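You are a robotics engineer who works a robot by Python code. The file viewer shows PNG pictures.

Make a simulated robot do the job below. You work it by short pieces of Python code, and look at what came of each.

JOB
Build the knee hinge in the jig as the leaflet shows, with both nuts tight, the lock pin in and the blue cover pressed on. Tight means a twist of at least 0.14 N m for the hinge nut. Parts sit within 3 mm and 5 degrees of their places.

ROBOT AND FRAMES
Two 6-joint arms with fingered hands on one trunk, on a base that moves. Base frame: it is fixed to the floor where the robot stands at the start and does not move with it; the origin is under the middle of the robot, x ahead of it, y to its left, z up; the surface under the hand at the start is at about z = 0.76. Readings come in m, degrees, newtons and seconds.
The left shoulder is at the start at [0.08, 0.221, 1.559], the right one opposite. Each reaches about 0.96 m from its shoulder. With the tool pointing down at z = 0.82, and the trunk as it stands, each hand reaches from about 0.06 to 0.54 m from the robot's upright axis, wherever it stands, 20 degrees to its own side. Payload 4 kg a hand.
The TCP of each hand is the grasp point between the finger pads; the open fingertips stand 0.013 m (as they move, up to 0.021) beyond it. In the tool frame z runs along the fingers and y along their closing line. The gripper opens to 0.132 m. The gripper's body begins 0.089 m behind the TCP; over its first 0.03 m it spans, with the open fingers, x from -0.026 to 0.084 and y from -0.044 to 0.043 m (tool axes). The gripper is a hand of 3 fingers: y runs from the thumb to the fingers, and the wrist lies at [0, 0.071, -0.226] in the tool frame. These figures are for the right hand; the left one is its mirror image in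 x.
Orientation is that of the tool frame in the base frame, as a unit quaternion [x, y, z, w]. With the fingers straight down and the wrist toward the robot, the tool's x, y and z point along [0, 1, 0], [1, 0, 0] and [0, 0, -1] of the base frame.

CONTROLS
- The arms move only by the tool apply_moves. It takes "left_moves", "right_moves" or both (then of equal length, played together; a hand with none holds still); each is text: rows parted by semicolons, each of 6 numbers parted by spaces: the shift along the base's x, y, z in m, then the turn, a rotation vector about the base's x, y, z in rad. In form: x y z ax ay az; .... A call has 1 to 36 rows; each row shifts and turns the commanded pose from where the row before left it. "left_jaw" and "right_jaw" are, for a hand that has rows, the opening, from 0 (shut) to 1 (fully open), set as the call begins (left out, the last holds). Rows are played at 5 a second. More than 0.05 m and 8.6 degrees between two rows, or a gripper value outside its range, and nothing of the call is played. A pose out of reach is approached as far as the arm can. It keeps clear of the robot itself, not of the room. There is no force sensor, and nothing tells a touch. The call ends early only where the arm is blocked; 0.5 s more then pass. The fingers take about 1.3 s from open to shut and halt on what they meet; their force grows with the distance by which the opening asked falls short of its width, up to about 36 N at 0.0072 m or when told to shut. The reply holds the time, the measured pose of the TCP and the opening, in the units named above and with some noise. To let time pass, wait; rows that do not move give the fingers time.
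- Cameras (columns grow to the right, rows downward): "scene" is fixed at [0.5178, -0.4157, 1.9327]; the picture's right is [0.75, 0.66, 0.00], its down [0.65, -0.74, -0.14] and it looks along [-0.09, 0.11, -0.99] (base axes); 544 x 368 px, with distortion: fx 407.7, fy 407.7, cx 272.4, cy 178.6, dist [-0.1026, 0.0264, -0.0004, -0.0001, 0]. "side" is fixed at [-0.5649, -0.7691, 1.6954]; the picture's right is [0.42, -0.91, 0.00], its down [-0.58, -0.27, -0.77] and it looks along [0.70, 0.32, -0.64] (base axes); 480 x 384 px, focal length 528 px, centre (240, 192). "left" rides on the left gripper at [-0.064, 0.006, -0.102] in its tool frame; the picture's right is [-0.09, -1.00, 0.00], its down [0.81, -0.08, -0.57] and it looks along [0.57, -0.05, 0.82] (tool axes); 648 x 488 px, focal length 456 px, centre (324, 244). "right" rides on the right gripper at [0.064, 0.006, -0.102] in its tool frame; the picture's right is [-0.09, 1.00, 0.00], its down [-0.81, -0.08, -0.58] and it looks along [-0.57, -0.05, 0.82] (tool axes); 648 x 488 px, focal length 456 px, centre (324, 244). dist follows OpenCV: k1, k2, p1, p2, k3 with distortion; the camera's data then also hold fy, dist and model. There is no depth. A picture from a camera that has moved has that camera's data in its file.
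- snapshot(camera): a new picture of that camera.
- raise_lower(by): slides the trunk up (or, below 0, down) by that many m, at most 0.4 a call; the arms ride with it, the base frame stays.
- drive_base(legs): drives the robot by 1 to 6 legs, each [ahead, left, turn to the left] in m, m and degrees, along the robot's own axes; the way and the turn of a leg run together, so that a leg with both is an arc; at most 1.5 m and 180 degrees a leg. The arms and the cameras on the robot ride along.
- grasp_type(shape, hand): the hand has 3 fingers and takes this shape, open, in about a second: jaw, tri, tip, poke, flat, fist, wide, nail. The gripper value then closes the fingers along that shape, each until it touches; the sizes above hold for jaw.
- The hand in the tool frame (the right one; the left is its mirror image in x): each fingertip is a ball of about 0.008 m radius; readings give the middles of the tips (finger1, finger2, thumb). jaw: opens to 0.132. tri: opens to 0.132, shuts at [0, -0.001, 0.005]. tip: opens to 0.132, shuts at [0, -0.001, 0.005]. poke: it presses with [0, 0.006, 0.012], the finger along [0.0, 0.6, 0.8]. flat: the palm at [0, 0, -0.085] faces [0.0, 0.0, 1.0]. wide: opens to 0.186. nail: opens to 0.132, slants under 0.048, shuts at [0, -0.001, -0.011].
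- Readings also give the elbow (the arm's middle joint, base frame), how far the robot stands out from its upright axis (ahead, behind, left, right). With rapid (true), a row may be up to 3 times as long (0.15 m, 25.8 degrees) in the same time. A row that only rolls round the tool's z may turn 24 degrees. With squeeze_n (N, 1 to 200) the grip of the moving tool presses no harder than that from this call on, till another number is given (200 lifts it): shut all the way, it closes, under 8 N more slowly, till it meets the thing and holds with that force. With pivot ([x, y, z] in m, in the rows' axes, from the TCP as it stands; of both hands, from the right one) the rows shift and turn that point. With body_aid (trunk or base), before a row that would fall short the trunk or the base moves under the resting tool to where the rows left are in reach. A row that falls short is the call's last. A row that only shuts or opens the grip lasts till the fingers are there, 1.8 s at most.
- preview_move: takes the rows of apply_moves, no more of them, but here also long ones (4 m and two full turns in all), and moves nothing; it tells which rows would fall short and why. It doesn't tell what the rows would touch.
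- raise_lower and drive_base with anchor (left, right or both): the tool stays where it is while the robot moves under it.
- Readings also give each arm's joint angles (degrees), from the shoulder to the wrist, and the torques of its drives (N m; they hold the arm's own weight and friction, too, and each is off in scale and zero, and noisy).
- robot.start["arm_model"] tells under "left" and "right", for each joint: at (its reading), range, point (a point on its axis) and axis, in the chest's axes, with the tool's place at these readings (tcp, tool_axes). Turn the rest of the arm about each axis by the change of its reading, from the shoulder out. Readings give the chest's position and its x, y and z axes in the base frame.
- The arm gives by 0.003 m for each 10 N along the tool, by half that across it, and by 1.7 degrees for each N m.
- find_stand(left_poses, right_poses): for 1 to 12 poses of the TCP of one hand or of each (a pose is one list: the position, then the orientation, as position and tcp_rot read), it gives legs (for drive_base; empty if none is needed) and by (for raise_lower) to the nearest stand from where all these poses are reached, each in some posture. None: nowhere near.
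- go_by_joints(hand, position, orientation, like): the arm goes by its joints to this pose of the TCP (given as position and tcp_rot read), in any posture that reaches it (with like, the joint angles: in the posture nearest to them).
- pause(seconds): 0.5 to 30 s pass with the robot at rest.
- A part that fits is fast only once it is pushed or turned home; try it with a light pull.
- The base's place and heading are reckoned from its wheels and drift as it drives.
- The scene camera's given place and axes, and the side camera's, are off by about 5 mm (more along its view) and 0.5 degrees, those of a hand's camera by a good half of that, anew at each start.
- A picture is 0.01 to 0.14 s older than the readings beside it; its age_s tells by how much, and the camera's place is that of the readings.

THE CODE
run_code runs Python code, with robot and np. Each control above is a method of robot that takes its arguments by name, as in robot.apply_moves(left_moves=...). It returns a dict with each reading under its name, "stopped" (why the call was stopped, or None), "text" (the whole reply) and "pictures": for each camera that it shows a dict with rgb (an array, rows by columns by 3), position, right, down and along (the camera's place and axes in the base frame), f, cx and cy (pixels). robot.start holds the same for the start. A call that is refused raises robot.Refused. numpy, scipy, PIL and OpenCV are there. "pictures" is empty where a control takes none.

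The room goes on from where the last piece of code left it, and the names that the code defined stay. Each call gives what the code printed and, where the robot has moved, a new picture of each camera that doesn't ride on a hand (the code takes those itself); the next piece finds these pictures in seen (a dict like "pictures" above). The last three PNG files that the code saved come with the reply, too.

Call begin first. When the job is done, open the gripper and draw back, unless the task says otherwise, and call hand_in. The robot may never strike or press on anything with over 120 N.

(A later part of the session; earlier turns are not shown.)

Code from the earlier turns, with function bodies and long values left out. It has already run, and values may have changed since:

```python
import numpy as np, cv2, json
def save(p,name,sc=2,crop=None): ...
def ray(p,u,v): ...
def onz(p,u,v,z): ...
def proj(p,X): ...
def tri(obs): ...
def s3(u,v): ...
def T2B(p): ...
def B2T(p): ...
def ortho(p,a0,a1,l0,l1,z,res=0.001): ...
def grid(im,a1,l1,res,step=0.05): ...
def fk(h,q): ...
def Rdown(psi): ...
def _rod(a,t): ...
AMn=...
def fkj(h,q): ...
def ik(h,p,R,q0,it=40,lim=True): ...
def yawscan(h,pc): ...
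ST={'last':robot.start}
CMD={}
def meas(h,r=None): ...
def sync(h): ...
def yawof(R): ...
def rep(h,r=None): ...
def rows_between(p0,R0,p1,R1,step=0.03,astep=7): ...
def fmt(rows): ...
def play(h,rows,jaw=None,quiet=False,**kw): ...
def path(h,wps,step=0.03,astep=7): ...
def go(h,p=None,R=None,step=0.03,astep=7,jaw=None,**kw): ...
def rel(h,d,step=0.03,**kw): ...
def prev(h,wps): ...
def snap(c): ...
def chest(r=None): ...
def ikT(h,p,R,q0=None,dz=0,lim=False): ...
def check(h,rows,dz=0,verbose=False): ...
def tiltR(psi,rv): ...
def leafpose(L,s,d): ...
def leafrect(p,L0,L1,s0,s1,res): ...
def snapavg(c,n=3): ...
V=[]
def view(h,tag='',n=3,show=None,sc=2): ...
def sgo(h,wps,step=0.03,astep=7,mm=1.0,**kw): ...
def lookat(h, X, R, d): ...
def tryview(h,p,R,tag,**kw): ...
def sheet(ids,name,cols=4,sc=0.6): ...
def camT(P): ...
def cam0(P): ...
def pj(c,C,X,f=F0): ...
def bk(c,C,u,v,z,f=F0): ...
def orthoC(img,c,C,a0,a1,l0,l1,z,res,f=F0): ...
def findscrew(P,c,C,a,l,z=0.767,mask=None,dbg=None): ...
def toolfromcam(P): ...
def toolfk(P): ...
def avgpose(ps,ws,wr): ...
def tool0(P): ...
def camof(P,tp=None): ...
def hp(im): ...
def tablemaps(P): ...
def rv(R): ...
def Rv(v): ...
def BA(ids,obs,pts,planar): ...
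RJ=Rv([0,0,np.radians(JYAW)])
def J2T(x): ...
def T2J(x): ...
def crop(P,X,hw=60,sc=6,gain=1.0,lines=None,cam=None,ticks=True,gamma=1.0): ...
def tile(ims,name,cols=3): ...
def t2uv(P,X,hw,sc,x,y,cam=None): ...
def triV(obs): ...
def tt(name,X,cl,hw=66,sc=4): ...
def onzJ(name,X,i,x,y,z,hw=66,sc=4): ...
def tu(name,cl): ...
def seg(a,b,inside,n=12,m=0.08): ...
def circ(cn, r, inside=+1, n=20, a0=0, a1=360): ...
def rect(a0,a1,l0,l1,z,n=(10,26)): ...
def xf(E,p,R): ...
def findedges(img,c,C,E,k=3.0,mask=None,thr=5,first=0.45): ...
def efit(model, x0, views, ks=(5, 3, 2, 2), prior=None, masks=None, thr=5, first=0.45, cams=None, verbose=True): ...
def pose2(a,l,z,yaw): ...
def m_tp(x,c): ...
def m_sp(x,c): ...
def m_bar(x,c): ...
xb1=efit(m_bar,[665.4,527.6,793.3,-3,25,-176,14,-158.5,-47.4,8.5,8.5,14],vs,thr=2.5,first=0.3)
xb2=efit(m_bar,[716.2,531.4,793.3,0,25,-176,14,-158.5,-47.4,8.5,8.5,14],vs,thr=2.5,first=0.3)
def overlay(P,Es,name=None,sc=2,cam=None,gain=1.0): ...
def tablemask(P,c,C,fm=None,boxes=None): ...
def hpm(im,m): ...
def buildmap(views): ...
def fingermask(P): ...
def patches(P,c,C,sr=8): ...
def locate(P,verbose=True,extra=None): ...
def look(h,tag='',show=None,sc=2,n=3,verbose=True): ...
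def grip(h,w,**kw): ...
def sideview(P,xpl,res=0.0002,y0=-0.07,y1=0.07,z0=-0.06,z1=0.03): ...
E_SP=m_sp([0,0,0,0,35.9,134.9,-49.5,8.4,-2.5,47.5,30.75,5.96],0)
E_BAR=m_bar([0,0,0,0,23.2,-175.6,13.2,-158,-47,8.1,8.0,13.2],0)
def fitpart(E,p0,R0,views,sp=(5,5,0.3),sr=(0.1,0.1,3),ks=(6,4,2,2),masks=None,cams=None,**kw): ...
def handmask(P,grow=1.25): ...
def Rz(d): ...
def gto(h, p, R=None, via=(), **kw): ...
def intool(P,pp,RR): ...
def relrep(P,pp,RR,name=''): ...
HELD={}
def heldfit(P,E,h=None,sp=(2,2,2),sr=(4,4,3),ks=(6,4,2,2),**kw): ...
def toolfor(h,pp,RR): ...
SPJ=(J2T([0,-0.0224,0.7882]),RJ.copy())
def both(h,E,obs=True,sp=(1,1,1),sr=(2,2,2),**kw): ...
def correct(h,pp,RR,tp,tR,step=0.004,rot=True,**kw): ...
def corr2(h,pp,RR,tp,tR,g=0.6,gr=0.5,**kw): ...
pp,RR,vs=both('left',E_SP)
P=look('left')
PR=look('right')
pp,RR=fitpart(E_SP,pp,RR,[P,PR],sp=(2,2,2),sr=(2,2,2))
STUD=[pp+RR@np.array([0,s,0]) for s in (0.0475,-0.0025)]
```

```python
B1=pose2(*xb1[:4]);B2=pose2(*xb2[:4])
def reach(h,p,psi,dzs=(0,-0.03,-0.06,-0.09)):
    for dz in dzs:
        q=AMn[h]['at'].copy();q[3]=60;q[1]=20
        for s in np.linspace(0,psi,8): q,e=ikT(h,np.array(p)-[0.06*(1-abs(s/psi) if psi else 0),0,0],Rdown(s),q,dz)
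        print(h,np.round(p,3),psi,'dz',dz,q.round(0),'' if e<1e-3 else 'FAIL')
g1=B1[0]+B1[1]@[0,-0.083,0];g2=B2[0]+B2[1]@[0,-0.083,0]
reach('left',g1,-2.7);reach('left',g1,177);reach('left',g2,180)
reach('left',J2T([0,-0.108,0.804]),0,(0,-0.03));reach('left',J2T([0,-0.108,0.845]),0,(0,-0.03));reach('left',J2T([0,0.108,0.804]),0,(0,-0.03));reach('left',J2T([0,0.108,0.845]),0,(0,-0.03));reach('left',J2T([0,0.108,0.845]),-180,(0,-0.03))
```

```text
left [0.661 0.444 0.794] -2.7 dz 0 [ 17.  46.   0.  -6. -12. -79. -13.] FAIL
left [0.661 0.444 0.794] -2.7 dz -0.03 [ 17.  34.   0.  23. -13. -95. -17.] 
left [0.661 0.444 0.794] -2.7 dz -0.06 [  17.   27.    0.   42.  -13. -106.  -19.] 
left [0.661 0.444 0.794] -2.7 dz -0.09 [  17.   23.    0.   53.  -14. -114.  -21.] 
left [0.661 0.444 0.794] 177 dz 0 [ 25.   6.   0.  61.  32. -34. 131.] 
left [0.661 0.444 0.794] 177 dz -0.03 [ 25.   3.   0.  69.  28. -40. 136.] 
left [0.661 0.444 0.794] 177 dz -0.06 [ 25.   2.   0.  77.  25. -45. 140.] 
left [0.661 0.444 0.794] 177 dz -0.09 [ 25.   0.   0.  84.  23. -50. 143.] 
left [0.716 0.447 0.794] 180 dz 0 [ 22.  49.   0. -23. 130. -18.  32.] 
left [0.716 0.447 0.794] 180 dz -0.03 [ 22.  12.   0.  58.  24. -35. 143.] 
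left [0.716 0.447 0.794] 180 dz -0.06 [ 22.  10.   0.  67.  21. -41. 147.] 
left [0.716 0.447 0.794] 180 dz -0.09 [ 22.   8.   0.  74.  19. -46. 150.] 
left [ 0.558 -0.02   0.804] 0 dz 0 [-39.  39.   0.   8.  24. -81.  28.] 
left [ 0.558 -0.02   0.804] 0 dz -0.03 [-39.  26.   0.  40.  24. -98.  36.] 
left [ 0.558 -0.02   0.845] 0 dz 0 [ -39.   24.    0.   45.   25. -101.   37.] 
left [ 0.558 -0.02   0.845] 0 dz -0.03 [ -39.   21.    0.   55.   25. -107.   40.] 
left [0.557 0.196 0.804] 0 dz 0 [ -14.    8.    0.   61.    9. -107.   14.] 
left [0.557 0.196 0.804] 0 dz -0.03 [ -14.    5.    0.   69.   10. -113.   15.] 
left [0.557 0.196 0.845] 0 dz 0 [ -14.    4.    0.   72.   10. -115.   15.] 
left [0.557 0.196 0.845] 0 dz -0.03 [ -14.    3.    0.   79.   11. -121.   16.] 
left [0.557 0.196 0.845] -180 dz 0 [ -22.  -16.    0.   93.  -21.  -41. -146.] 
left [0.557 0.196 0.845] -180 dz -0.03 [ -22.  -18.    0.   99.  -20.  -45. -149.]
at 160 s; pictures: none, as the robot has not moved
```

```python
def trunk(by):
    c0=ST['last']['chest position'][2]
    r=robot.raise_lower(by=by);ST['last']=r;print('trunk',c0,r['chest position'][2],r['stopped'])
    for h in ('left','right'): CMD[h][0]=CMD[h][0]+[0,0,by];rep(h)
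p,R=lookat('right',(0.557,-0.085,0.79),tiltR(140,[15,0,0]),0.25)
sgo('right',[(p+[0,0,0.05],R)])
sgo('left',[((0.62,0.10,0.87),0),((0.66,0.40,0.885),-2.7)])
trunk(-0.04)
grip('left',0.036,n=6)
gto('left',g1+[0,0,0.035],-2.74)
P=look('left');pp,RR=fitpart(E_BAR,*B1,[P],sp=(5,5,1),thr=2.5,first=0.3);relrep(P,pp+RR@[0,-0.083,0],RR)
overlay(P,[xf(E_BAR,pp,RR)],'a.png')
```

```text
r t=161.2 p=[ 0.5003 -0.1615  0.9254] yaw=141.1 z=[-0.002  0.265 -0.964] err_mm=[-1.3  4.2  0.4] err_deg=[0.4 0.1 0.1] w=0.1320 q=[   8  -28    0  115   -8  -56 -141] ch=1.558 stop=None
NOT PLAYED left worst margin (np.float64(-3.9), 'row', 9, 'of', 14, 'j', 5, array([  -0.,   16.,    0.,   63.,   -1., -119.,   -2.])) end [  12.   21.    0.   57.  -11. -116.  -16.]

Traceback (most recent call last):
  File "code40", line 8, in <module>
    sgo('left',[((0.62,0.10,0.87),0),((0.66,0.40,0.885),-2.7)])
    ~~~^^^^^^^^^^^^^^^^^^^^^^^^^^^^^^^^^^^^^^^^^^^^^^^^^^^^^^^^
  File "code12", line 16, in sgo
    print('NOT PLAYED',f.getvalue());raise RuntimeError('limit')
                                     ^^^^^^^^^^^^^^^^^^^^^^^^^^^
RuntimeError: limit
at 161 s; pictures: scene, side
```

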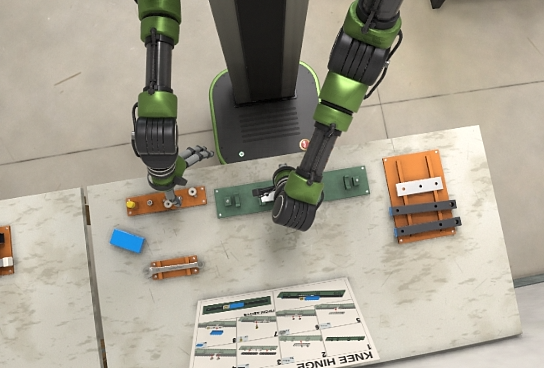

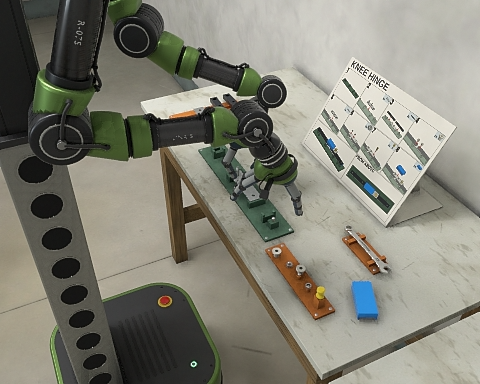

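```python
sgo('left',[((0.63,0.12,0.86),0),((0.675,0.28,0.862),0),((0.66,0.43,0.862),-2.7)])
trunk(-0.03)
grip('left',0.036,n=6)
gto('left',g1+[0,0,0.030],-2.74)
P=look('left');pp,RR=fitpart(E_BAR,*B1,[P],sp=(5,5,1),thr=2.5,first=0.3);relrep(P,pp+RR@[0,-0.083,0],RR)
overlay(P,[xf(E_BAR,pp,RR)],'a.png')
```

```text
l t=165.0 p=[0.6627 0.4291 0.862 ] yaw=-2.6 z=[-0.004 -0.003 -1.   ] err_mm=[ 2.7 -0.9  0. ] err_deg=[-0.2  0.2  0.1] w=0.0448 q=[  16   24    0   49  -12 -110  -18] ch=1.559 stop=None
trunk 1.5588 1.5286 None
l t=166.2 p=[0.6625 0.4297 0.8337] yaw=-2.6 z=[-0.004 -0.    -1.   ] err_mm=[ 2.5 -0.3  1.7] err_deg=[-0.   0.3  0.1] w=0.0448 q=[  16   24    0   48  -12 -110  -18] ch=1.529 stop=None
r t=166.2 p=[ 0.5    -0.1624  0.8955] yaw=141.1 z=[-0.003  0.264 -0.965] err_mm=[-1.6  3.3  0.5] err_deg=[0.3 0.2 0.1] w=0.1320 q=[   8  -28    0  115   -9  -56 -141] ch=1.529 stop=None
l t=168.0 p=[0.6627 0.4297 0.8335] yaw=-2.6 z=[-0.004 -0.    -1.   ] err_mm=[ 2.7 -0.3  1.5] err_deg=[-0.   0.3  0.1] w=0.0368 q=[  16   24    0   48  -12 -110  -18] ch=1.528 stop=None
  tips [[-0.0126, 0.0254, 0.0053], [0.0129, 0.026, 0.0057], [0.0009, -0.0265, 0.0041]]
l t=168.9 p=[0.6613 0.4431 0.8245] yaw=-2.6 z=[-0.004 -0.    -1.   ] err_mm=[ 3.4 -0.8  1. ] err_deg=[-0.   0.3  0.1] w=0.0368 q=[  17   25    0   45  -13 -108  -19] ch=1.528 stop=None
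#78 left n=0 e=0.00 d=[0. 0. 0. 0. 0. 0.] tool=[661.1  443.91 824.51] true-cmd=[ 3.2  -0.05  1.06] [-0.02  0.16  0.22]
n 89 med px 0.29 inl 0.81 x [-0.27  0.38 -0.78 -0.01 -0.01  0.25] sd [0.05 0.18 0.18 0.07 0.1  0.03]
 part-tool(T) mm [  0.03   0.73 -31.15] in tool [ 0.75  0.09 31.15] part rot [-0.01 -0.01 -2.49] tool yaw -2.52
at 169 s; pictures: scene, side, a.png
```

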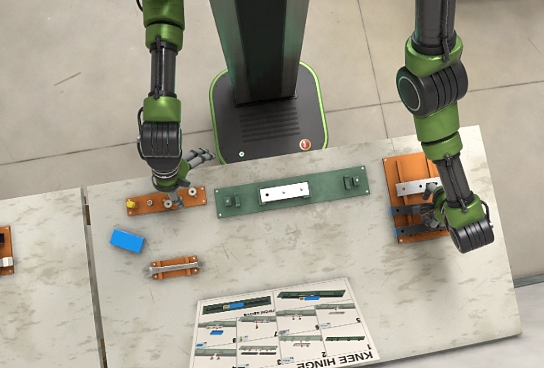

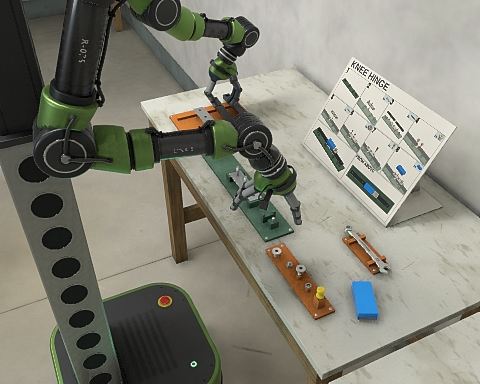

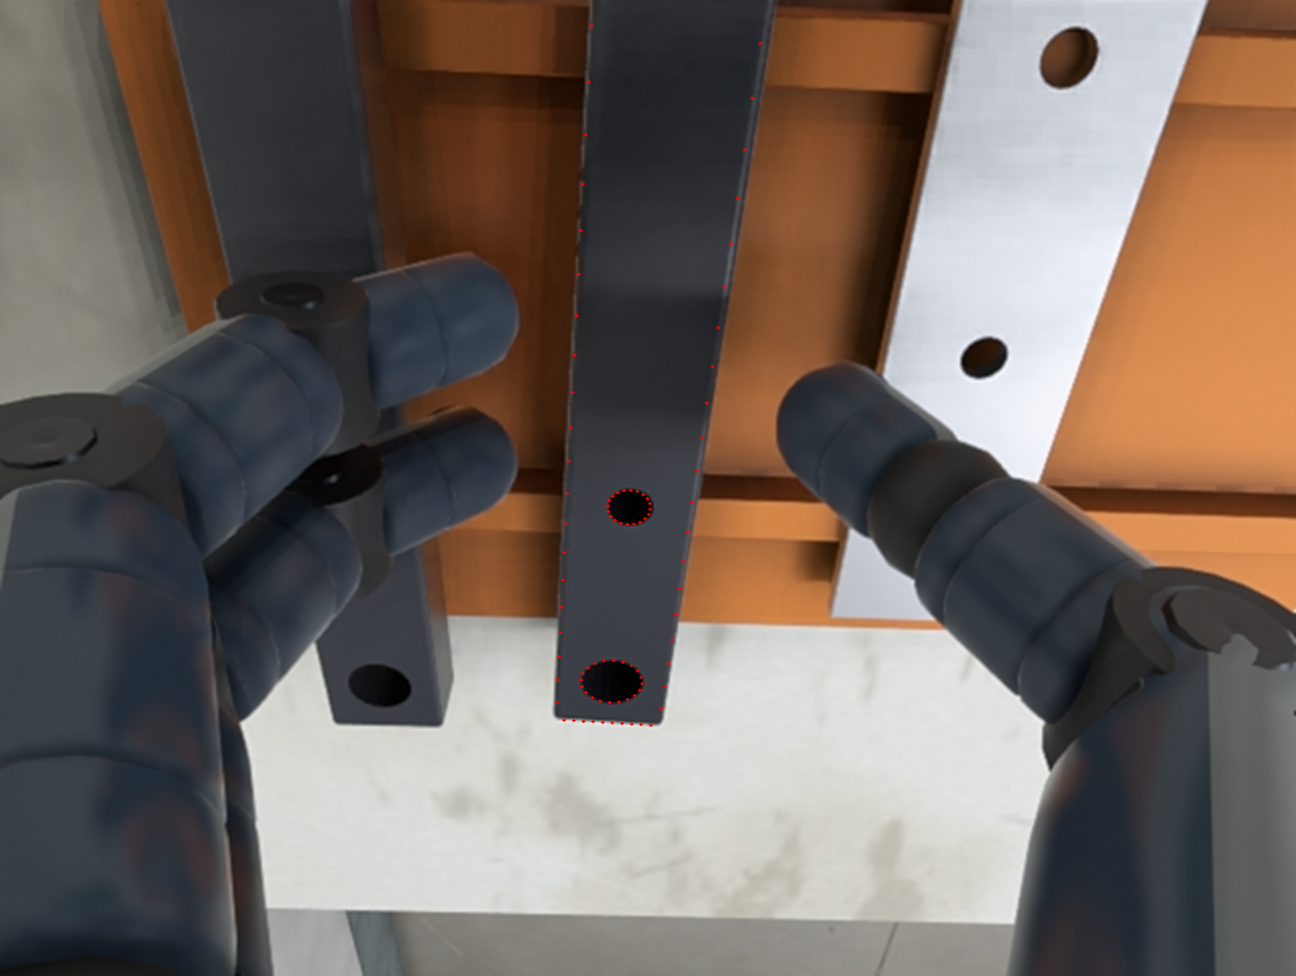

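```python
def boxsil(cl,a0,a1,l0,l1,z0,z1,b=0.0005,n=(8,30)):
    # silhouette edges of a box seen from cl (part frame), above it
    E=[]
    for a,s in ((a0,-1),(a1,1)):
        out=(cl[0]-a)*s>0.0;z=z0+b if out else z1-b
        E.append(seg((a,l0,z),(a,l1,z),(-s,0,0),n[1],.03))
    for l,s in ((l0,-1),(l1,1)):
        out=(cl[1]-l)*s>0.0;z=z0+b if out else z1-b;sl=np.abs(cl[1]-l)/(cl[2]-z);bb=b*0.6*sl/(1+sl)*0
        E.append(seg((a0,l,z),(a1,l,z),(0,-s,0),n[0],.12))
    return np.vstack(E)
def BARM(cl,W=0.024,l0=-0.1765,l1=0.014,H=0.016):
    return np.vstack([boxsil(cl,-W/2,W/2,l0,l1,-H,0)]+[circ((0,hh,0),d/2) for hh,d in ((-0.158,0.0081),(-0.047,0.008),(0,0.0132))])
_fp=fitpart
def fitpart(E,p0,R0,views,sp=(5,5,0.3),sr=(0.1,0.1,3),ks=(6,4,2,2),masks=None,cams=None,**kw):
    p0=np.array(p0,float);cache={}
    def mod(x,c):
        if callable(E):
            k=tuple(c)
            if k not in cache: cache[k]=E(R0.T@(c-p0))
            e=cache[k]
        else: e=E
        return xf(e,p0+x[:3]/1e3,Rv(np.radians(x[3:]))@R0)
    masks=masks or [handmask(P) for P in views]
    x=efit(mod,np.zeros(6),views,ks,np.r_[sp,sr],masks,cams=cams,**kw)
    return p0+x[:3]/1e3,Rv(np.radians(x[3:]))@R0
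def ovl(P,E,pp,RR,name,**kw):
    return overlay(P,[xf(E(RR.T@(camof(P)[0]-pp)) if callable(E) else E,pp,RR)],name,**kw)
def m_bar2(x,c):
    p,R=pose2(*x[:4]);p0,R0=B1
    return xf(BARM(R0.T@(c-p0),x[4]/1e3,x[5]/1e3,x[6]/1e3,x[7]/1e3),p,R)
efit(m_bar2,[*xb1[:4],24,-176.5,14,16],[V[i] for i in (19,20,21,22,23,24,27,28,29,31,32,34,35,36)],thr=3,first=0.7)
BK=dict(thr=3,first=0.7)
pp,RR=fitpart(BARM,*B1,[P],sp=(5,5,1),**BK);relrep(P,pp+RR@[0,-0.083,0],RR)
d=pp+RR@[0,-0.083,0]-P['tool'][0]
rel('left',(d[0],d[1],d[2]+0.012),step=0.01);P=look('left');pp,RR=fitpart(BARM,*B1,[P],sp=(5,5,1),**BK);relrep(P,pp+RR@[0,-0.083,0],RR)
d=pp+RR@[0,-0.083,0]-P['tool'][0]
rel('left',(d[0]*.6,d[1]*.6,d[2]+0.0005),step=0.004);P=look('left');pp,RR=fitpart(BARM,*B1,[P],sp=(5,5,1),**BK);relrep(P,pp+RR@[0,-0.083,0],RR)
ovl(P,BARM,pp,RR,'a.png')
```

```text
n 1027 med px 0.3 inl 0.77 x [ 664.73  526.98  794.49   -2.72   24.   -175.26   13.46   16.32] sd [0.03 0.02 0.03 0.01 0.05 0.04 0.06 0.05]
n 94 med px 0.29 inl 0.74 x [-0.38 -1.    0.66 -0.23  0.03  0.01] sd [0.04 0.16 0.17 0.07 0.1  0.03]
 part-tool(T) mm [ -0.42  -0.63 -29.38] in tool [-0.63 -0.31 29.38] part rot [-0.23  0.03 -2.72] tool yaw -2.52
l t=169.8 p=[0.6586 0.4415 0.8085] yaw=-2.6 z=[-0.004 -0.    -1.   ] err_mm=[ 1.1 -1.8  2.4] err_deg=[-0.   0.3  0.1] w=0.0368 q=[  17   28    0   37  -13 -103  -18] ch=1.528 stop=None
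#79 left n=0 e=0.00 d=[0. 0. 0. 0. 0. 0.] tool=[660.22 442.91 807.63] true-cmd=[ 2.75 -0.41  1.56] [0.01 0.19 0.13]
n 94 med px 0.28 inl 0.76 x [-0.39 -1.3   1.28 -0.32  0.04 -0.03] sd [0.03 0.15 0.14 0.07 0.1  0.02]
 part-tool(T) mm [  0.37   0.06 -11.76] in tool [ 0.08  0.41 11.75] part rot [-0.32  0.03 -2.77] tool yaw -2.61
l t=171.0 p=[0.6597 0.4417 0.7964] yaw=-2.6 z=[-0.004 -0.    -1.   ] err_mm=[ 2.  -1.7  1.6] err_deg=[-0.   0.3  0.1] w=0.0368 q=[ 17  30   0  30 -13 -99 -17] ch=1.528 stop=None
#80 left n=0 e=0.00 d=[0. 0. 0. 0. 0. 0.] tool=[660.79 443.29 795.83] true-cmd=[ 3.09 -0.07  1.02] [0.07 0.17 0.09]
n 95 med px 0.29 inl 0.68 x [ 0.01 -1.73  0.97 -0.3   0.04 -0.09] sd [0.03 0.16 0.13 0.06 0.1  0.02]
 part-tool(T) mm [ 0.13 -0.74 -0.29] in tool [-0.74  0.16  0.29] part rot [-0.3   0.03 -2.83] tool yaw -2.65
at 171 s; pictures: scene, side, a.png
```

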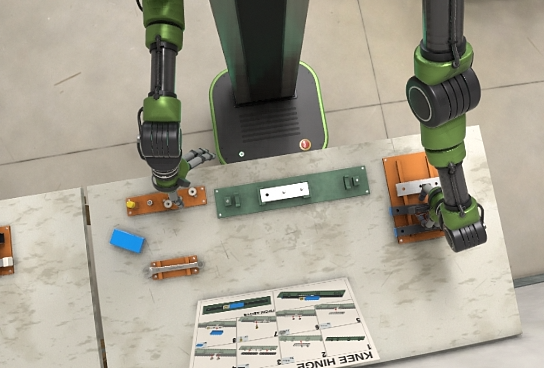

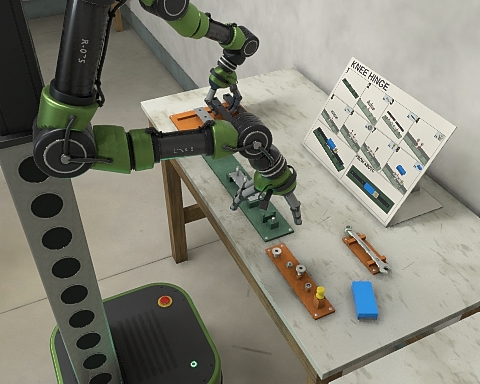

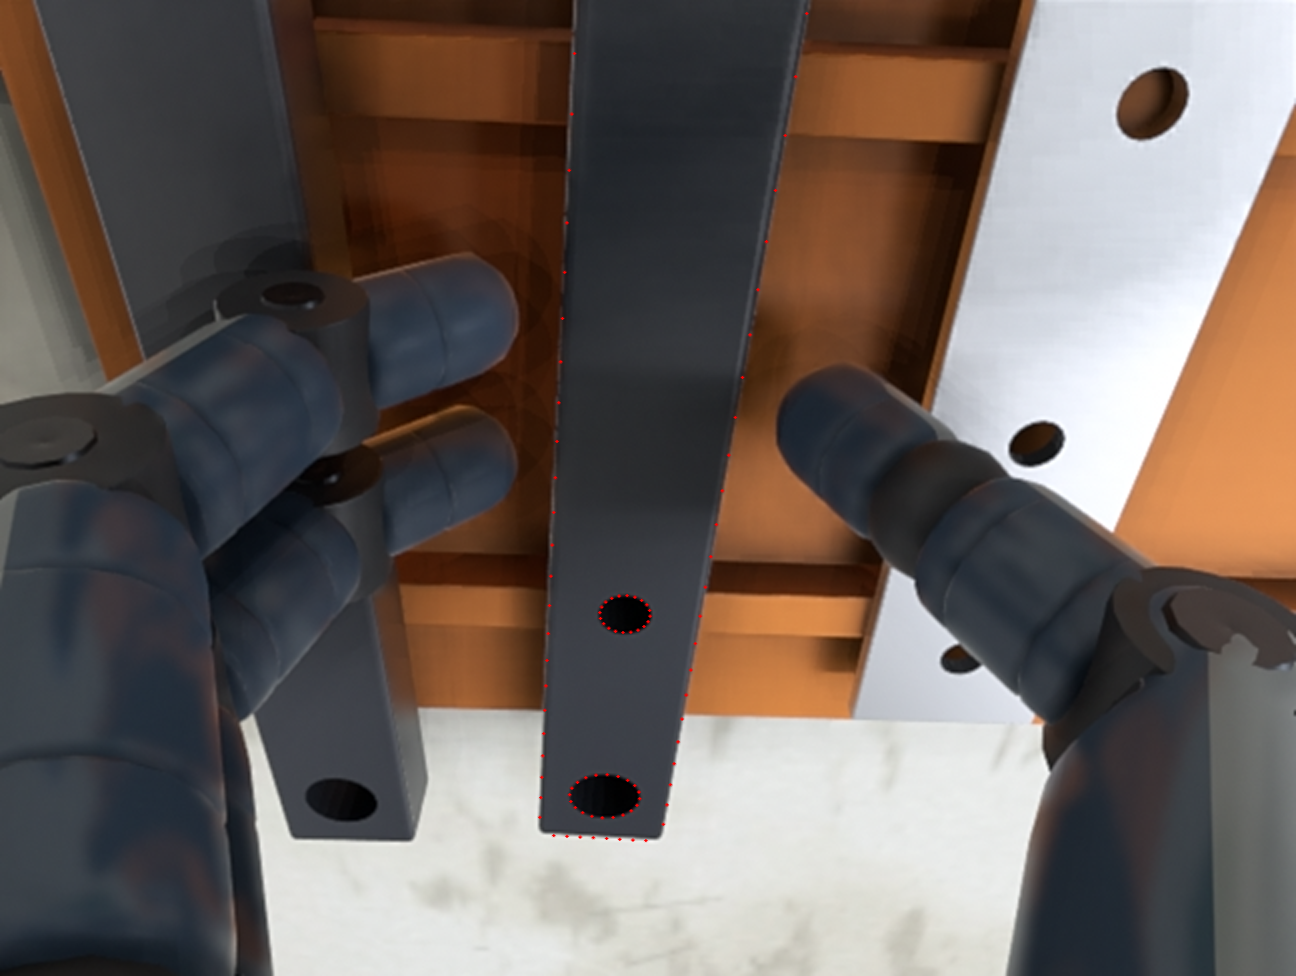

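```python
def BARM(cl,W=0.024,l0=-0.1753,l1=0.0131,H=0.016):
    return np.vstack([boxsil(cl,-W/2,W/2,l0,l1,-H,0)]+[circ((0,hh,0),d/2) for hh,d in ((-0.158,0.0081),(-0.047,0.008),(0,0.0132))])
rel('left',(0,0,-0.001),quiet=True)
grip('left',0,n=6,squeeze_n=6);grip('left',0,n=4,squeeze_n=25)
P=look('left');pp,RR=fitpart(BARM,*B1,[P],sp=(5,5,.5),**BK);relrep(P,pp,RR);HELD['left']=intool(P,pp,RR)
rel('left',(0,0,0.008),step=0.003);P=look('left');pp,RR=heldfit(P,BARM,sp=(1,1,1),**BK)
rel('left',(0,0,0.022),step=0.008);P=look('left');pp,RR=heldfit(P,BARM,sp=(1,1,1),**BK)
ovl(P,BARM,pp,RR,'a.png')
```

```text
l t=174.1 p=[0.6605 0.4422 0.7953] yaw=-2.6 z=[-0.004 -0.    -1.   ] err_mm=[ 2.8 -1.2  1.5] err_deg=[-0.   0.3  0.1] w=0.0223 q=[ 17  30   0  30 -13 -98 -17] ch=1.528 stop=None
  tips [[-0.0123, 0.0186, 0.0051], [0.0117, 0.0175, 0.005], [-0.0003, -0.02, 0.0035]]
l t=175.0 p=[0.6606 0.4423 0.7953] yaw=-2.6 z=[-0.004 -0.    -1.   ] err_mm=[ 2.9 -1.1  1.5] err_deg=[-0.   0.3  0.1] w=0.0218 q=[ 17  30   0  30 -13 -98 -17] ch=1.528 stop=None
  tips [[-0.0123, 0.0186, 0.0051], [0.0117, 0.0175, 0.005], [0.0003, -0.0176, 0.0038]]
#81 left n=0 e=0.00 d=[0. 0. 0. 0. 0. 0.] tool=[660.6  443.36 795.05] true-cmd=[2.9  0.   1.23] [-0.    0.2   0.08]
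n 84 med px 0.44 inl 0.76 x [ 0.24 -1.    1.7  -0.22  0.08 -0.07] sd [0.03 0.18 0.14 0.07 0.1  0.03]
 part-tool(T) mm [ 4.64 82.82  0.79] in tool [82.94  0.79 -0.81] part rot [-0.22  0.07 -2.81] tool yaw -2.66
l t=176.2 p=[0.6592 0.4432 0.8041] yaw=-2.6 z=[-0.004 -0.    -1.   ] err_mm=[ 1.5 -0.1  2.3] err_deg=[-0.   0.3  0.1] w=0.0218 q=[  17   28    0   35  -13 -102  -18] ch=1.528 stop=None
#82 left n=0 e=0.00 d=[0. 0. 0. 0. 0. 0.] tool=[659.94 443.24 803.22] true-cmd=[ 2.25 -0.12  1.4 ] [0.04 0.22 0.07]
n 84 med px 0.22 inl 0.9 x [-0.04 -0.28  0.27  0.11  2.32  0.06] sd [0.03 0.15 0.11 0.07 0.4  0.02]
 part-tool(T) mm [ 4.62 82.54  1.12] in tool [82.67  0.76 -1.08] part rot [-0.12  2.41 -2.76] tool yaw -2.67
l t=177.4 p=[0.6595 0.4411 0.826 ] yaw=-2.6 z=[-0.004 -0.    -1.   ] err_mm=[ 1.8 -2.3  2.2] err_deg=[-0.   0.3  0.1] w=0.0218 q=[  17   25    0   46  -13 -108  -19] ch=1.528 stop=None
#83 left n=0 e=0.00 d=[0. 0. 0. 0. 0. 0.] tool=[660.33 442.76 825.18] true-cmd=[ 2.63 -0.6   1.36] [0.06 0.19 0.1 ]
n 84 med px 0.2 inl 0.98 x [ 0.01 -0.26  0.2  -0.1  -0.06  0.02] sd [0.03 0.15 0.11 0.07 0.4  0.02]
 part-tool(T) mm [ 4.58 82.28  1.35] in tool [82.4   0.78 -1.28] part rot [-0.2   2.33 -2.71] tool yaw -2.64
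at 177 s; pictures: scene, side, a.png
```

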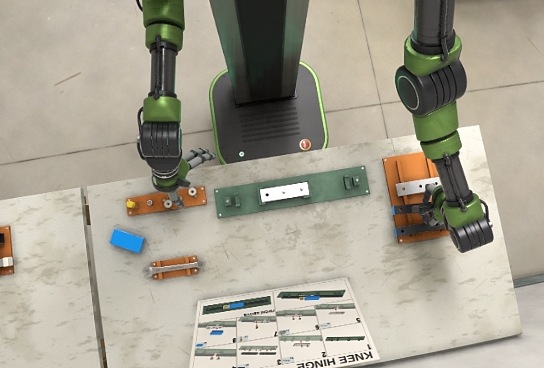

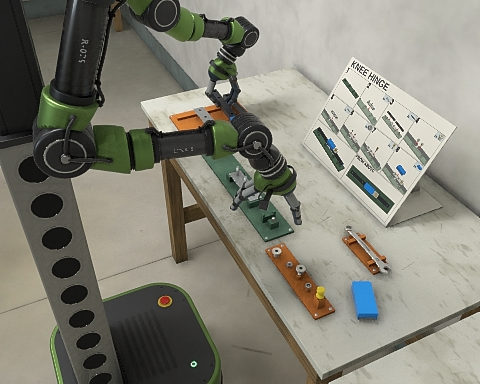

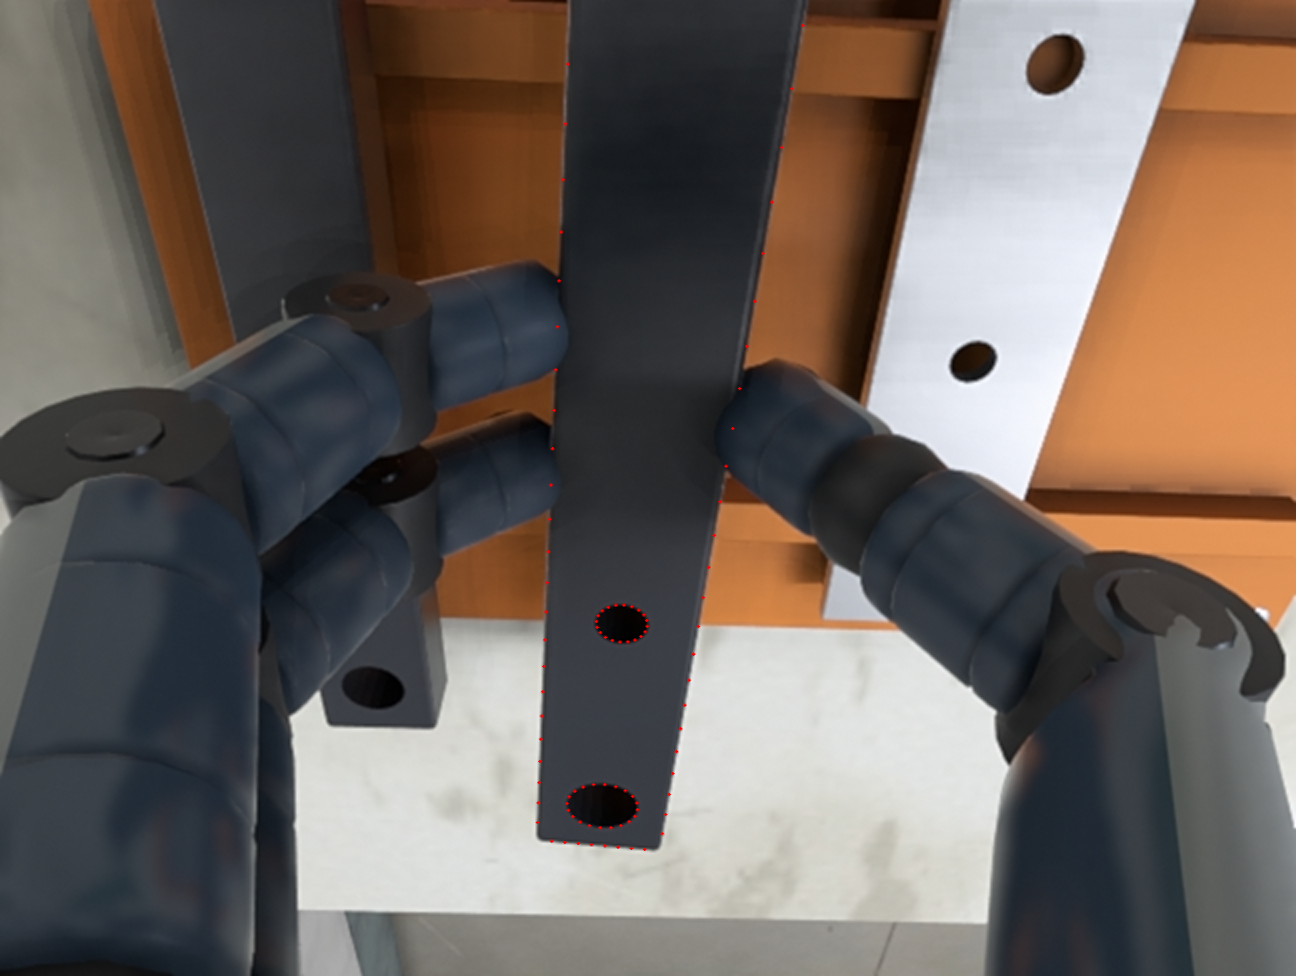

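```python
BRJ=(J2T([0,-0.0248,0.8042]),RJ.copy())
p,R=toolfor('left',BRJ[0]+[0,0,0.038],BRJ[1]);print(p,np.degrees(rv(R@Rdown(0).T)))
gto('left',p,R,via=[((0.68,0.33,0.830),0),((0.675,0.22,0.832),0),((0.63,0.05,0.843),R),((0.60,-0.02,0.843),R)],step=0.025)
p,R=lookat('right',(0.557,-0.085,0.80),tiltR(135,[18,0,0]),0.24);print(p)
sgo('right',[(p,R)])
pp,RR,vs=both('left',BARM,sr=(2,3,2),**BK)
ovl(vs[0],BARM,pp,RR,'a.png');ovl(vs[1],BARM,pp,RR,'b.png')
```

```text
[ 0.5573 -0.019   0.8405] [ 0.3113 -2.1305  0.4121]
l t=183.2 p=[ 0.5541 -0.0219  0.8438] yaw=0.2 z=[ 0.032  0.003 -0.999] err_mm=[-0.1 -2.6  4. ] err_deg=[-0.2  0.3 -0.2] w=0.0210 q=[ -40   19    0   58   25 -106   42] ch=1.530 stop=None
[ 0.5013 -0.1592  0.8756]
r t=184.1 p=[ 0.5005 -0.1567  0.8767] yaw=136.5 z=[-0.002  0.309 -0.951] err_mm=[-0.7  2.5  1.1] err_deg=[-0.   0.1  0.1] w=0.1320 q=[   8  -27    0  111   -9  -56 -136] ch=1.530 stop=None
n 197 med px 0.29 inl 0.82 x [-0.14  1.78 -1.6   0.38  0.53  0.04] sd [0.03 0.07 0.05 0.02 0.26 0.02]
  part in J [ -1.85 -24.61 842.87] rot [ 0.28  0.9  -0.12] in tool [84.17  0.6   0.32] true-cmd [ 1.2  -1.28  3.11] n [191, 414]
at 184 s; pictures: scene, side, a.png, b.png
```

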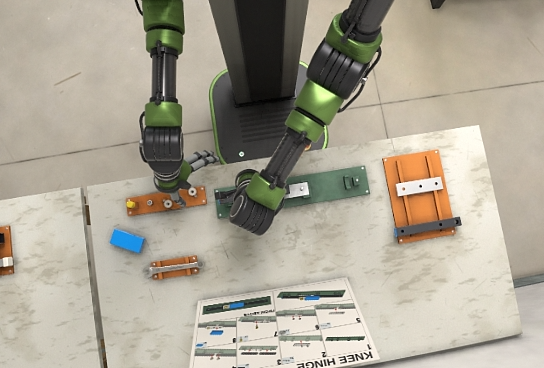

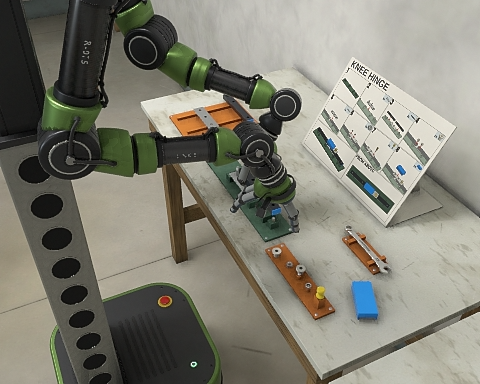

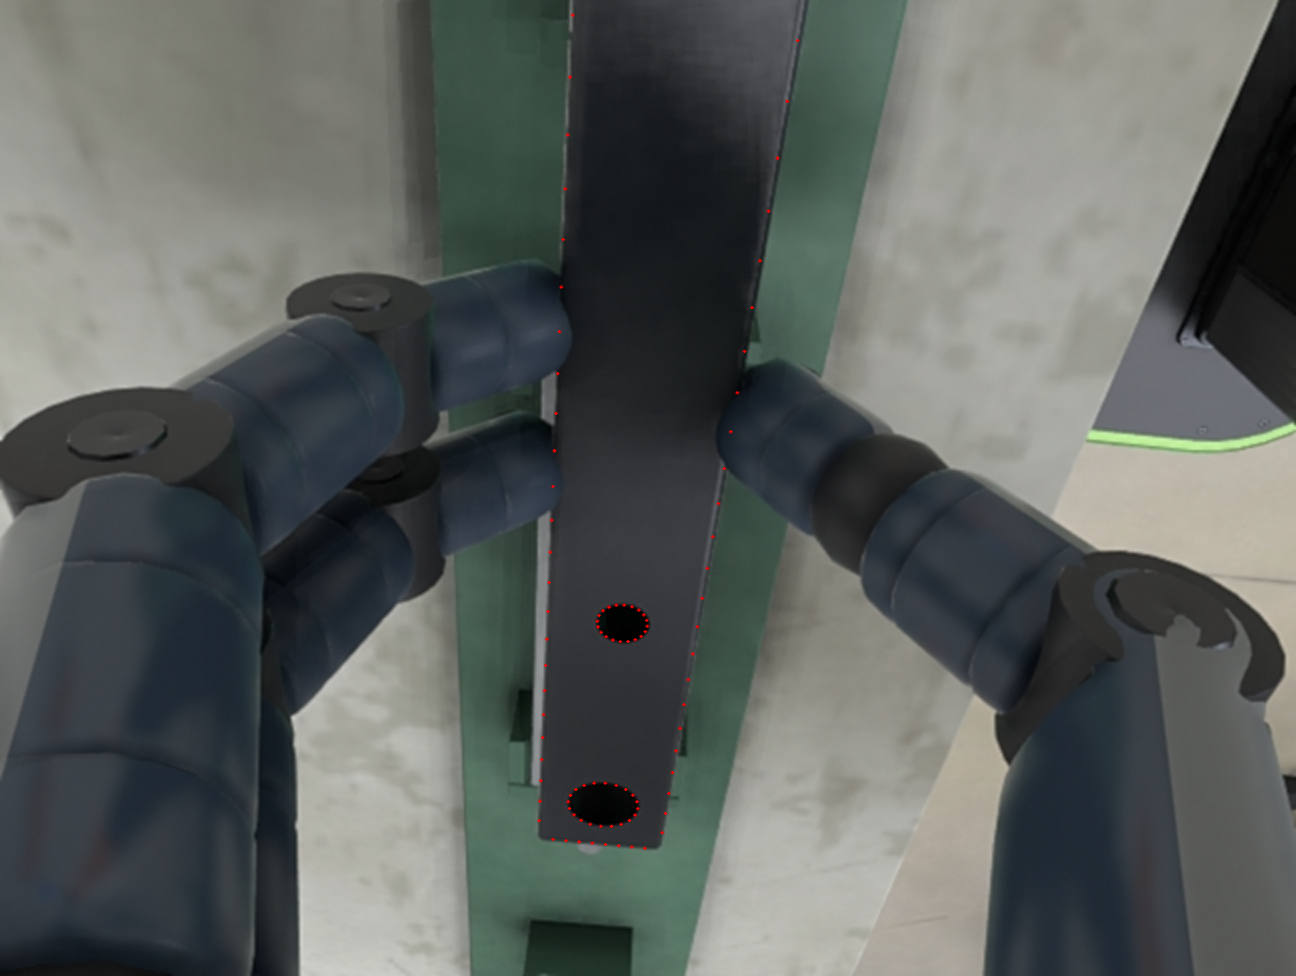

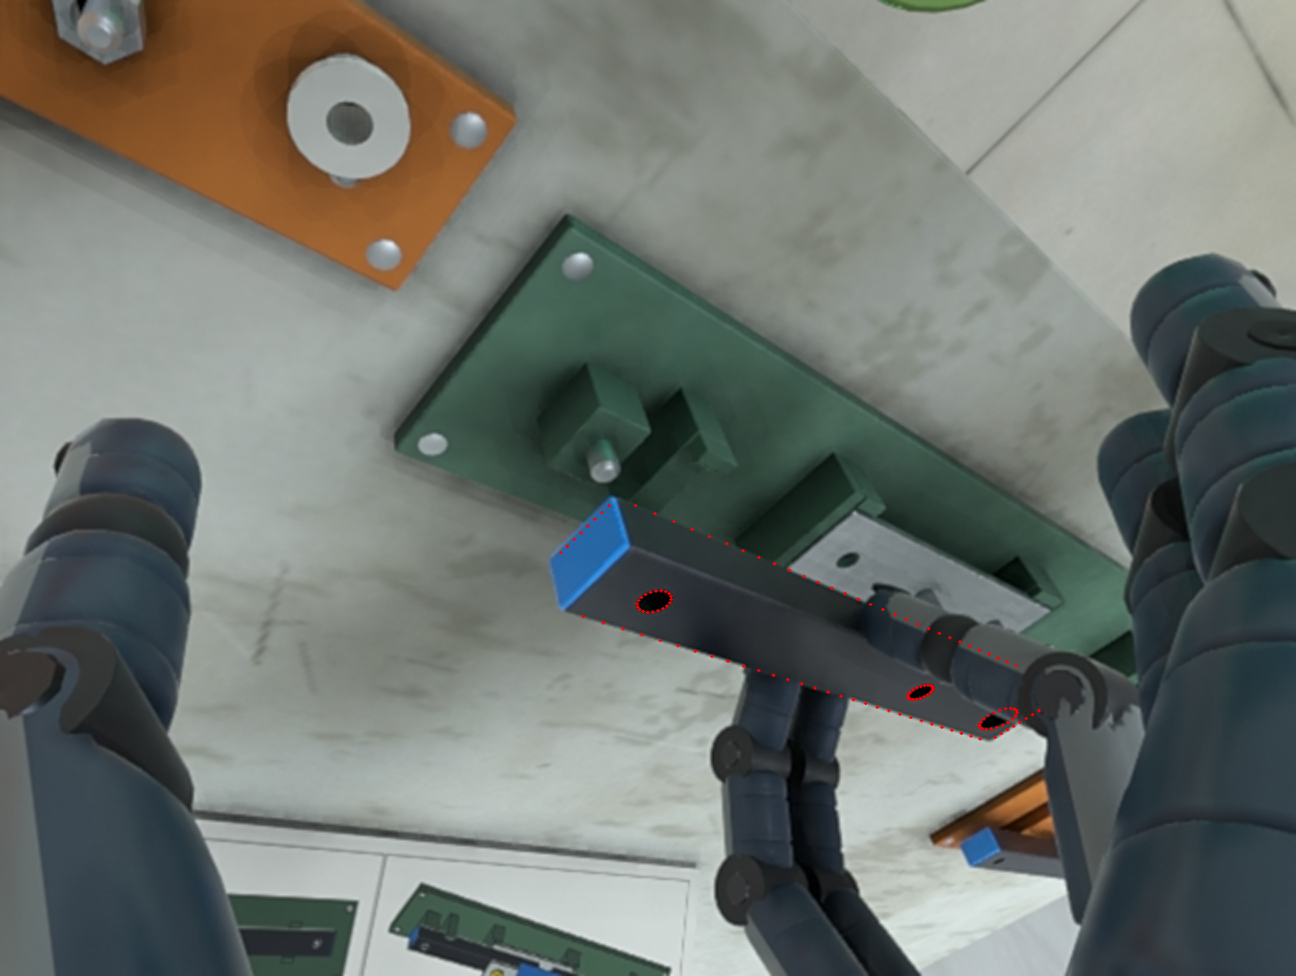

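```python
def BARM(cl,W=0.024,l0=-0.1763,l1=0.0131,H=0.016):
    return np.vstack([boxsil(cl,-W/2,W/2,l0,l1,-H,0)]+[circ((0,hh,0),d/2) for hh,d in ((-0.158,0.0081),(-0.047,0.008),(0,0.0132))])
def barrep(pp,RR): print('   far hole bottom',(T2J(pp+RR@[0,-0.158,-0.016])*1e3).round(2),'big hole bottom',(T2J(pp+RR@[0,0,-0.016])*1e3).round(2))
for dz,g,gr in ((0.033,1,0.7),(0.020,0.7,0.5),(0.0115,0.6,0.4)):
    corr2('left',pp,RR,BRJ[0]+[0,0,dz],BRJ[1],g=g,gr=gr);pp,RR,vs=both('left',BARM,sr=(2,2,2),**BK);barrep(pp,RR)
ovl(vs[0],BARM,pp,RR,'a.png');ovl(vs[1],BARM,pp,RR,'b.png')
```

```text
n 212 med px 0.29 inl 0.82 x [-0.09  0.04 -0.03  0.01 -0.32  0.03] sd [0.03 0.06 0.05 0.02 0.26 0.02]
  part in J [  0.32 -24.8  836.91] rot [ 0.26 -0.12 -0.09] in tool [84.21  0.52  0.35] true-cmd [ 1.48 -1.32  2.6 ] n [185, 427]
   far hole bottom [   0.11 -182.72  820.19] big hole bottom [  0.35 -24.72 820.91]
n 203 med px 0.28 inl 0.8 x [-0.27 -0.04  0.21 -0.01  0.24 -0.01] sd [0.04 0.07 0.05 0.02 0.26 0.02]
  part in J [  0.45 -24.76 824.47] rot [ 0.22  0.05 -0.09] in tool [84.18  0.26  0.13] true-cmd [ 2.06 -1.24  2.51] n [152, 447]
   far hole bottom [   0.19 -182.7   807.85] big hole bottom [  0.44 -24.7  808.47]
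n 203 med px 0.33 inl 0.67 x [-0.19  0.19 -0.01  0.13 -0.28  0.08] sd [0.04 0.07 0.05 0.02 0.28 0.02]
  part in J [  0.06 -24.67 816.05] rot [ 0.33 -0.23 -0.01] in tool [84.37  0.07  0.13] true-cmd [ 2.08 -1.31  2.76] n [131, 452]
   far hole bottom [   0.1  -182.57  799.13] big hole bottom [  0.13 -24.58 800.05]
at 187 s; pictures: scene, side, a.png, b.png
```

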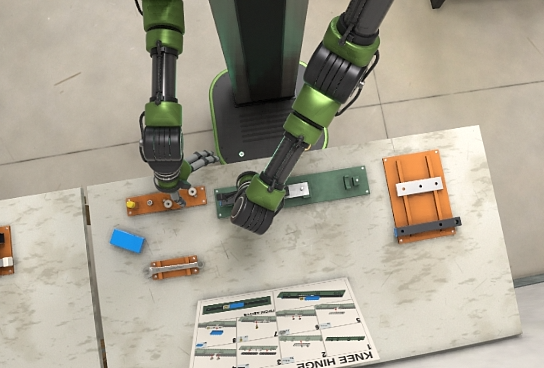

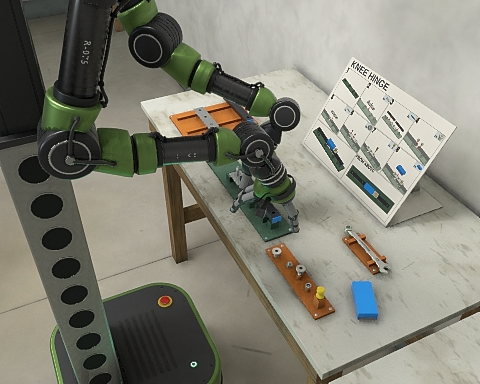

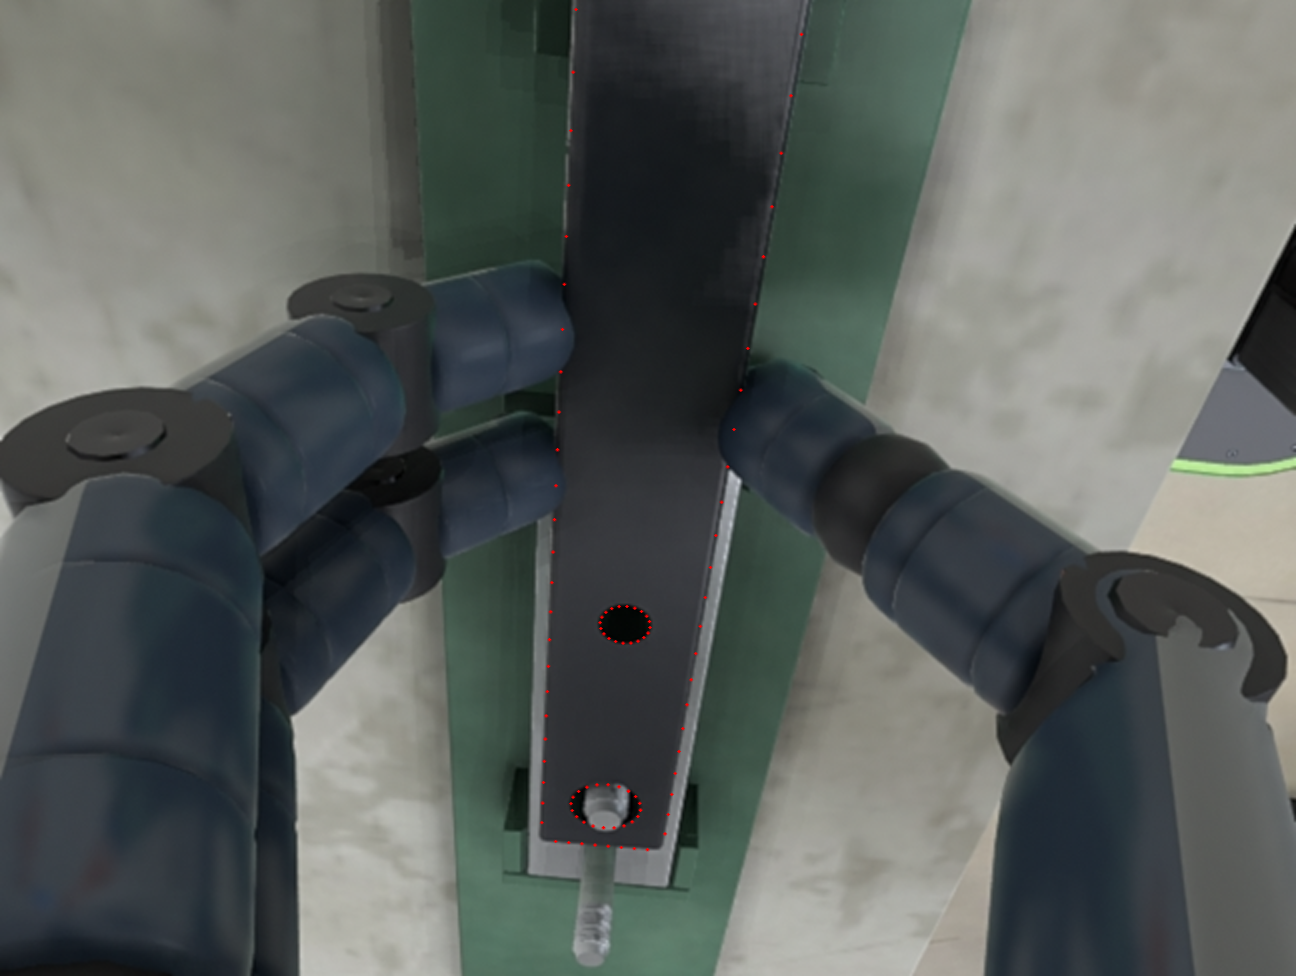

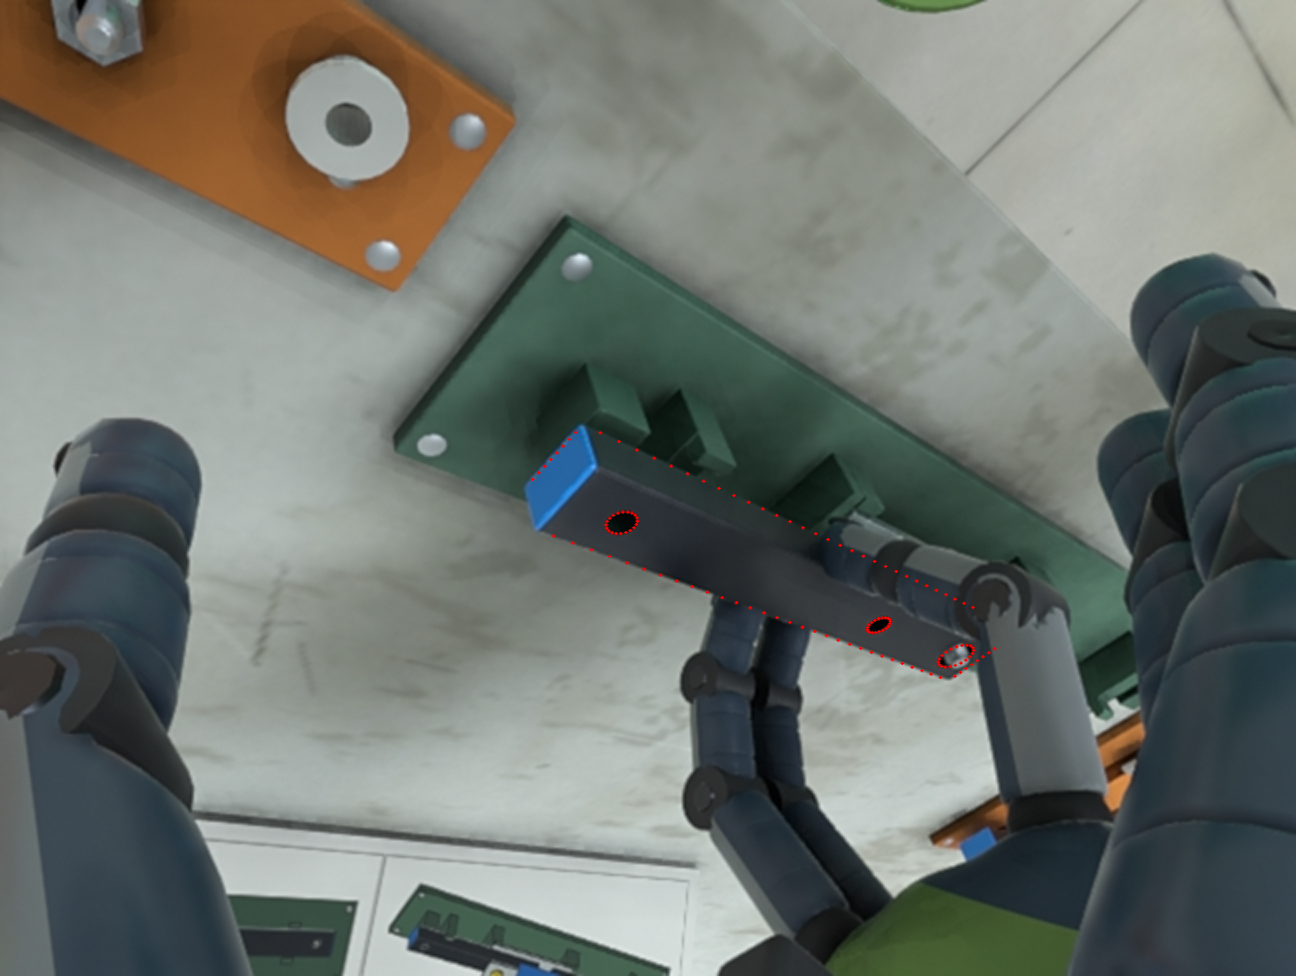

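```python
for dz,g,gr in ((0.005,0.8,0),(0.0003,0.5,0)):
    corr2('left',pp,RR,BRJ[0]+[0,-0.0002,dz],BRJ[1],g=g,gr=gr,step=0.002);pp,RR,vs=both('left',BARM,sr=(2,2,2),**BK);barrep(pp,RR)
ovl(vs[0],BARM,pp,RR,'a.png');ovl(vs[1],BARM,pp,RR,'b.png')
```

```text
n 200 med px 0.34 inl 0.66 x [ 0.1  -0.1   0.12  0.03  0.7  -0.03] sd [0.04 0.07 0.06 0.03 0.33 0.02]
  part in J [ -0.09 -24.89 809.21] rot [ 0.37  0.5  -0.05] in tool [84.27  0.17  0.01] true-cmd [ 1.87 -1.17  2.64] n [112, 452]
   far hole bottom [  -0.37 -182.78  792.18] big hole bottom [ -0.23 -24.78 793.21]
n 194 med px 0.43 inl 0.57 x [ 0.02 -0.18  0.08 -0.14 -1.23  0.02] sd [0.03 0.08 0.06 0.03 0.33 0.02]
  part in J [ -0.17 -25.19 805.07] rot [ 0.22 -0.7  -0.02] in tool [84.09  0.19 -0.07] true-cmd [ 1.74 -1.23  3.14] n [102, 447]
   far hole bottom [  -0.04 -183.12  788.46] big hole bottom [  0.03 -25.12 789.08]
at 189 s; pictures: scene, side, a.png, b.png
```

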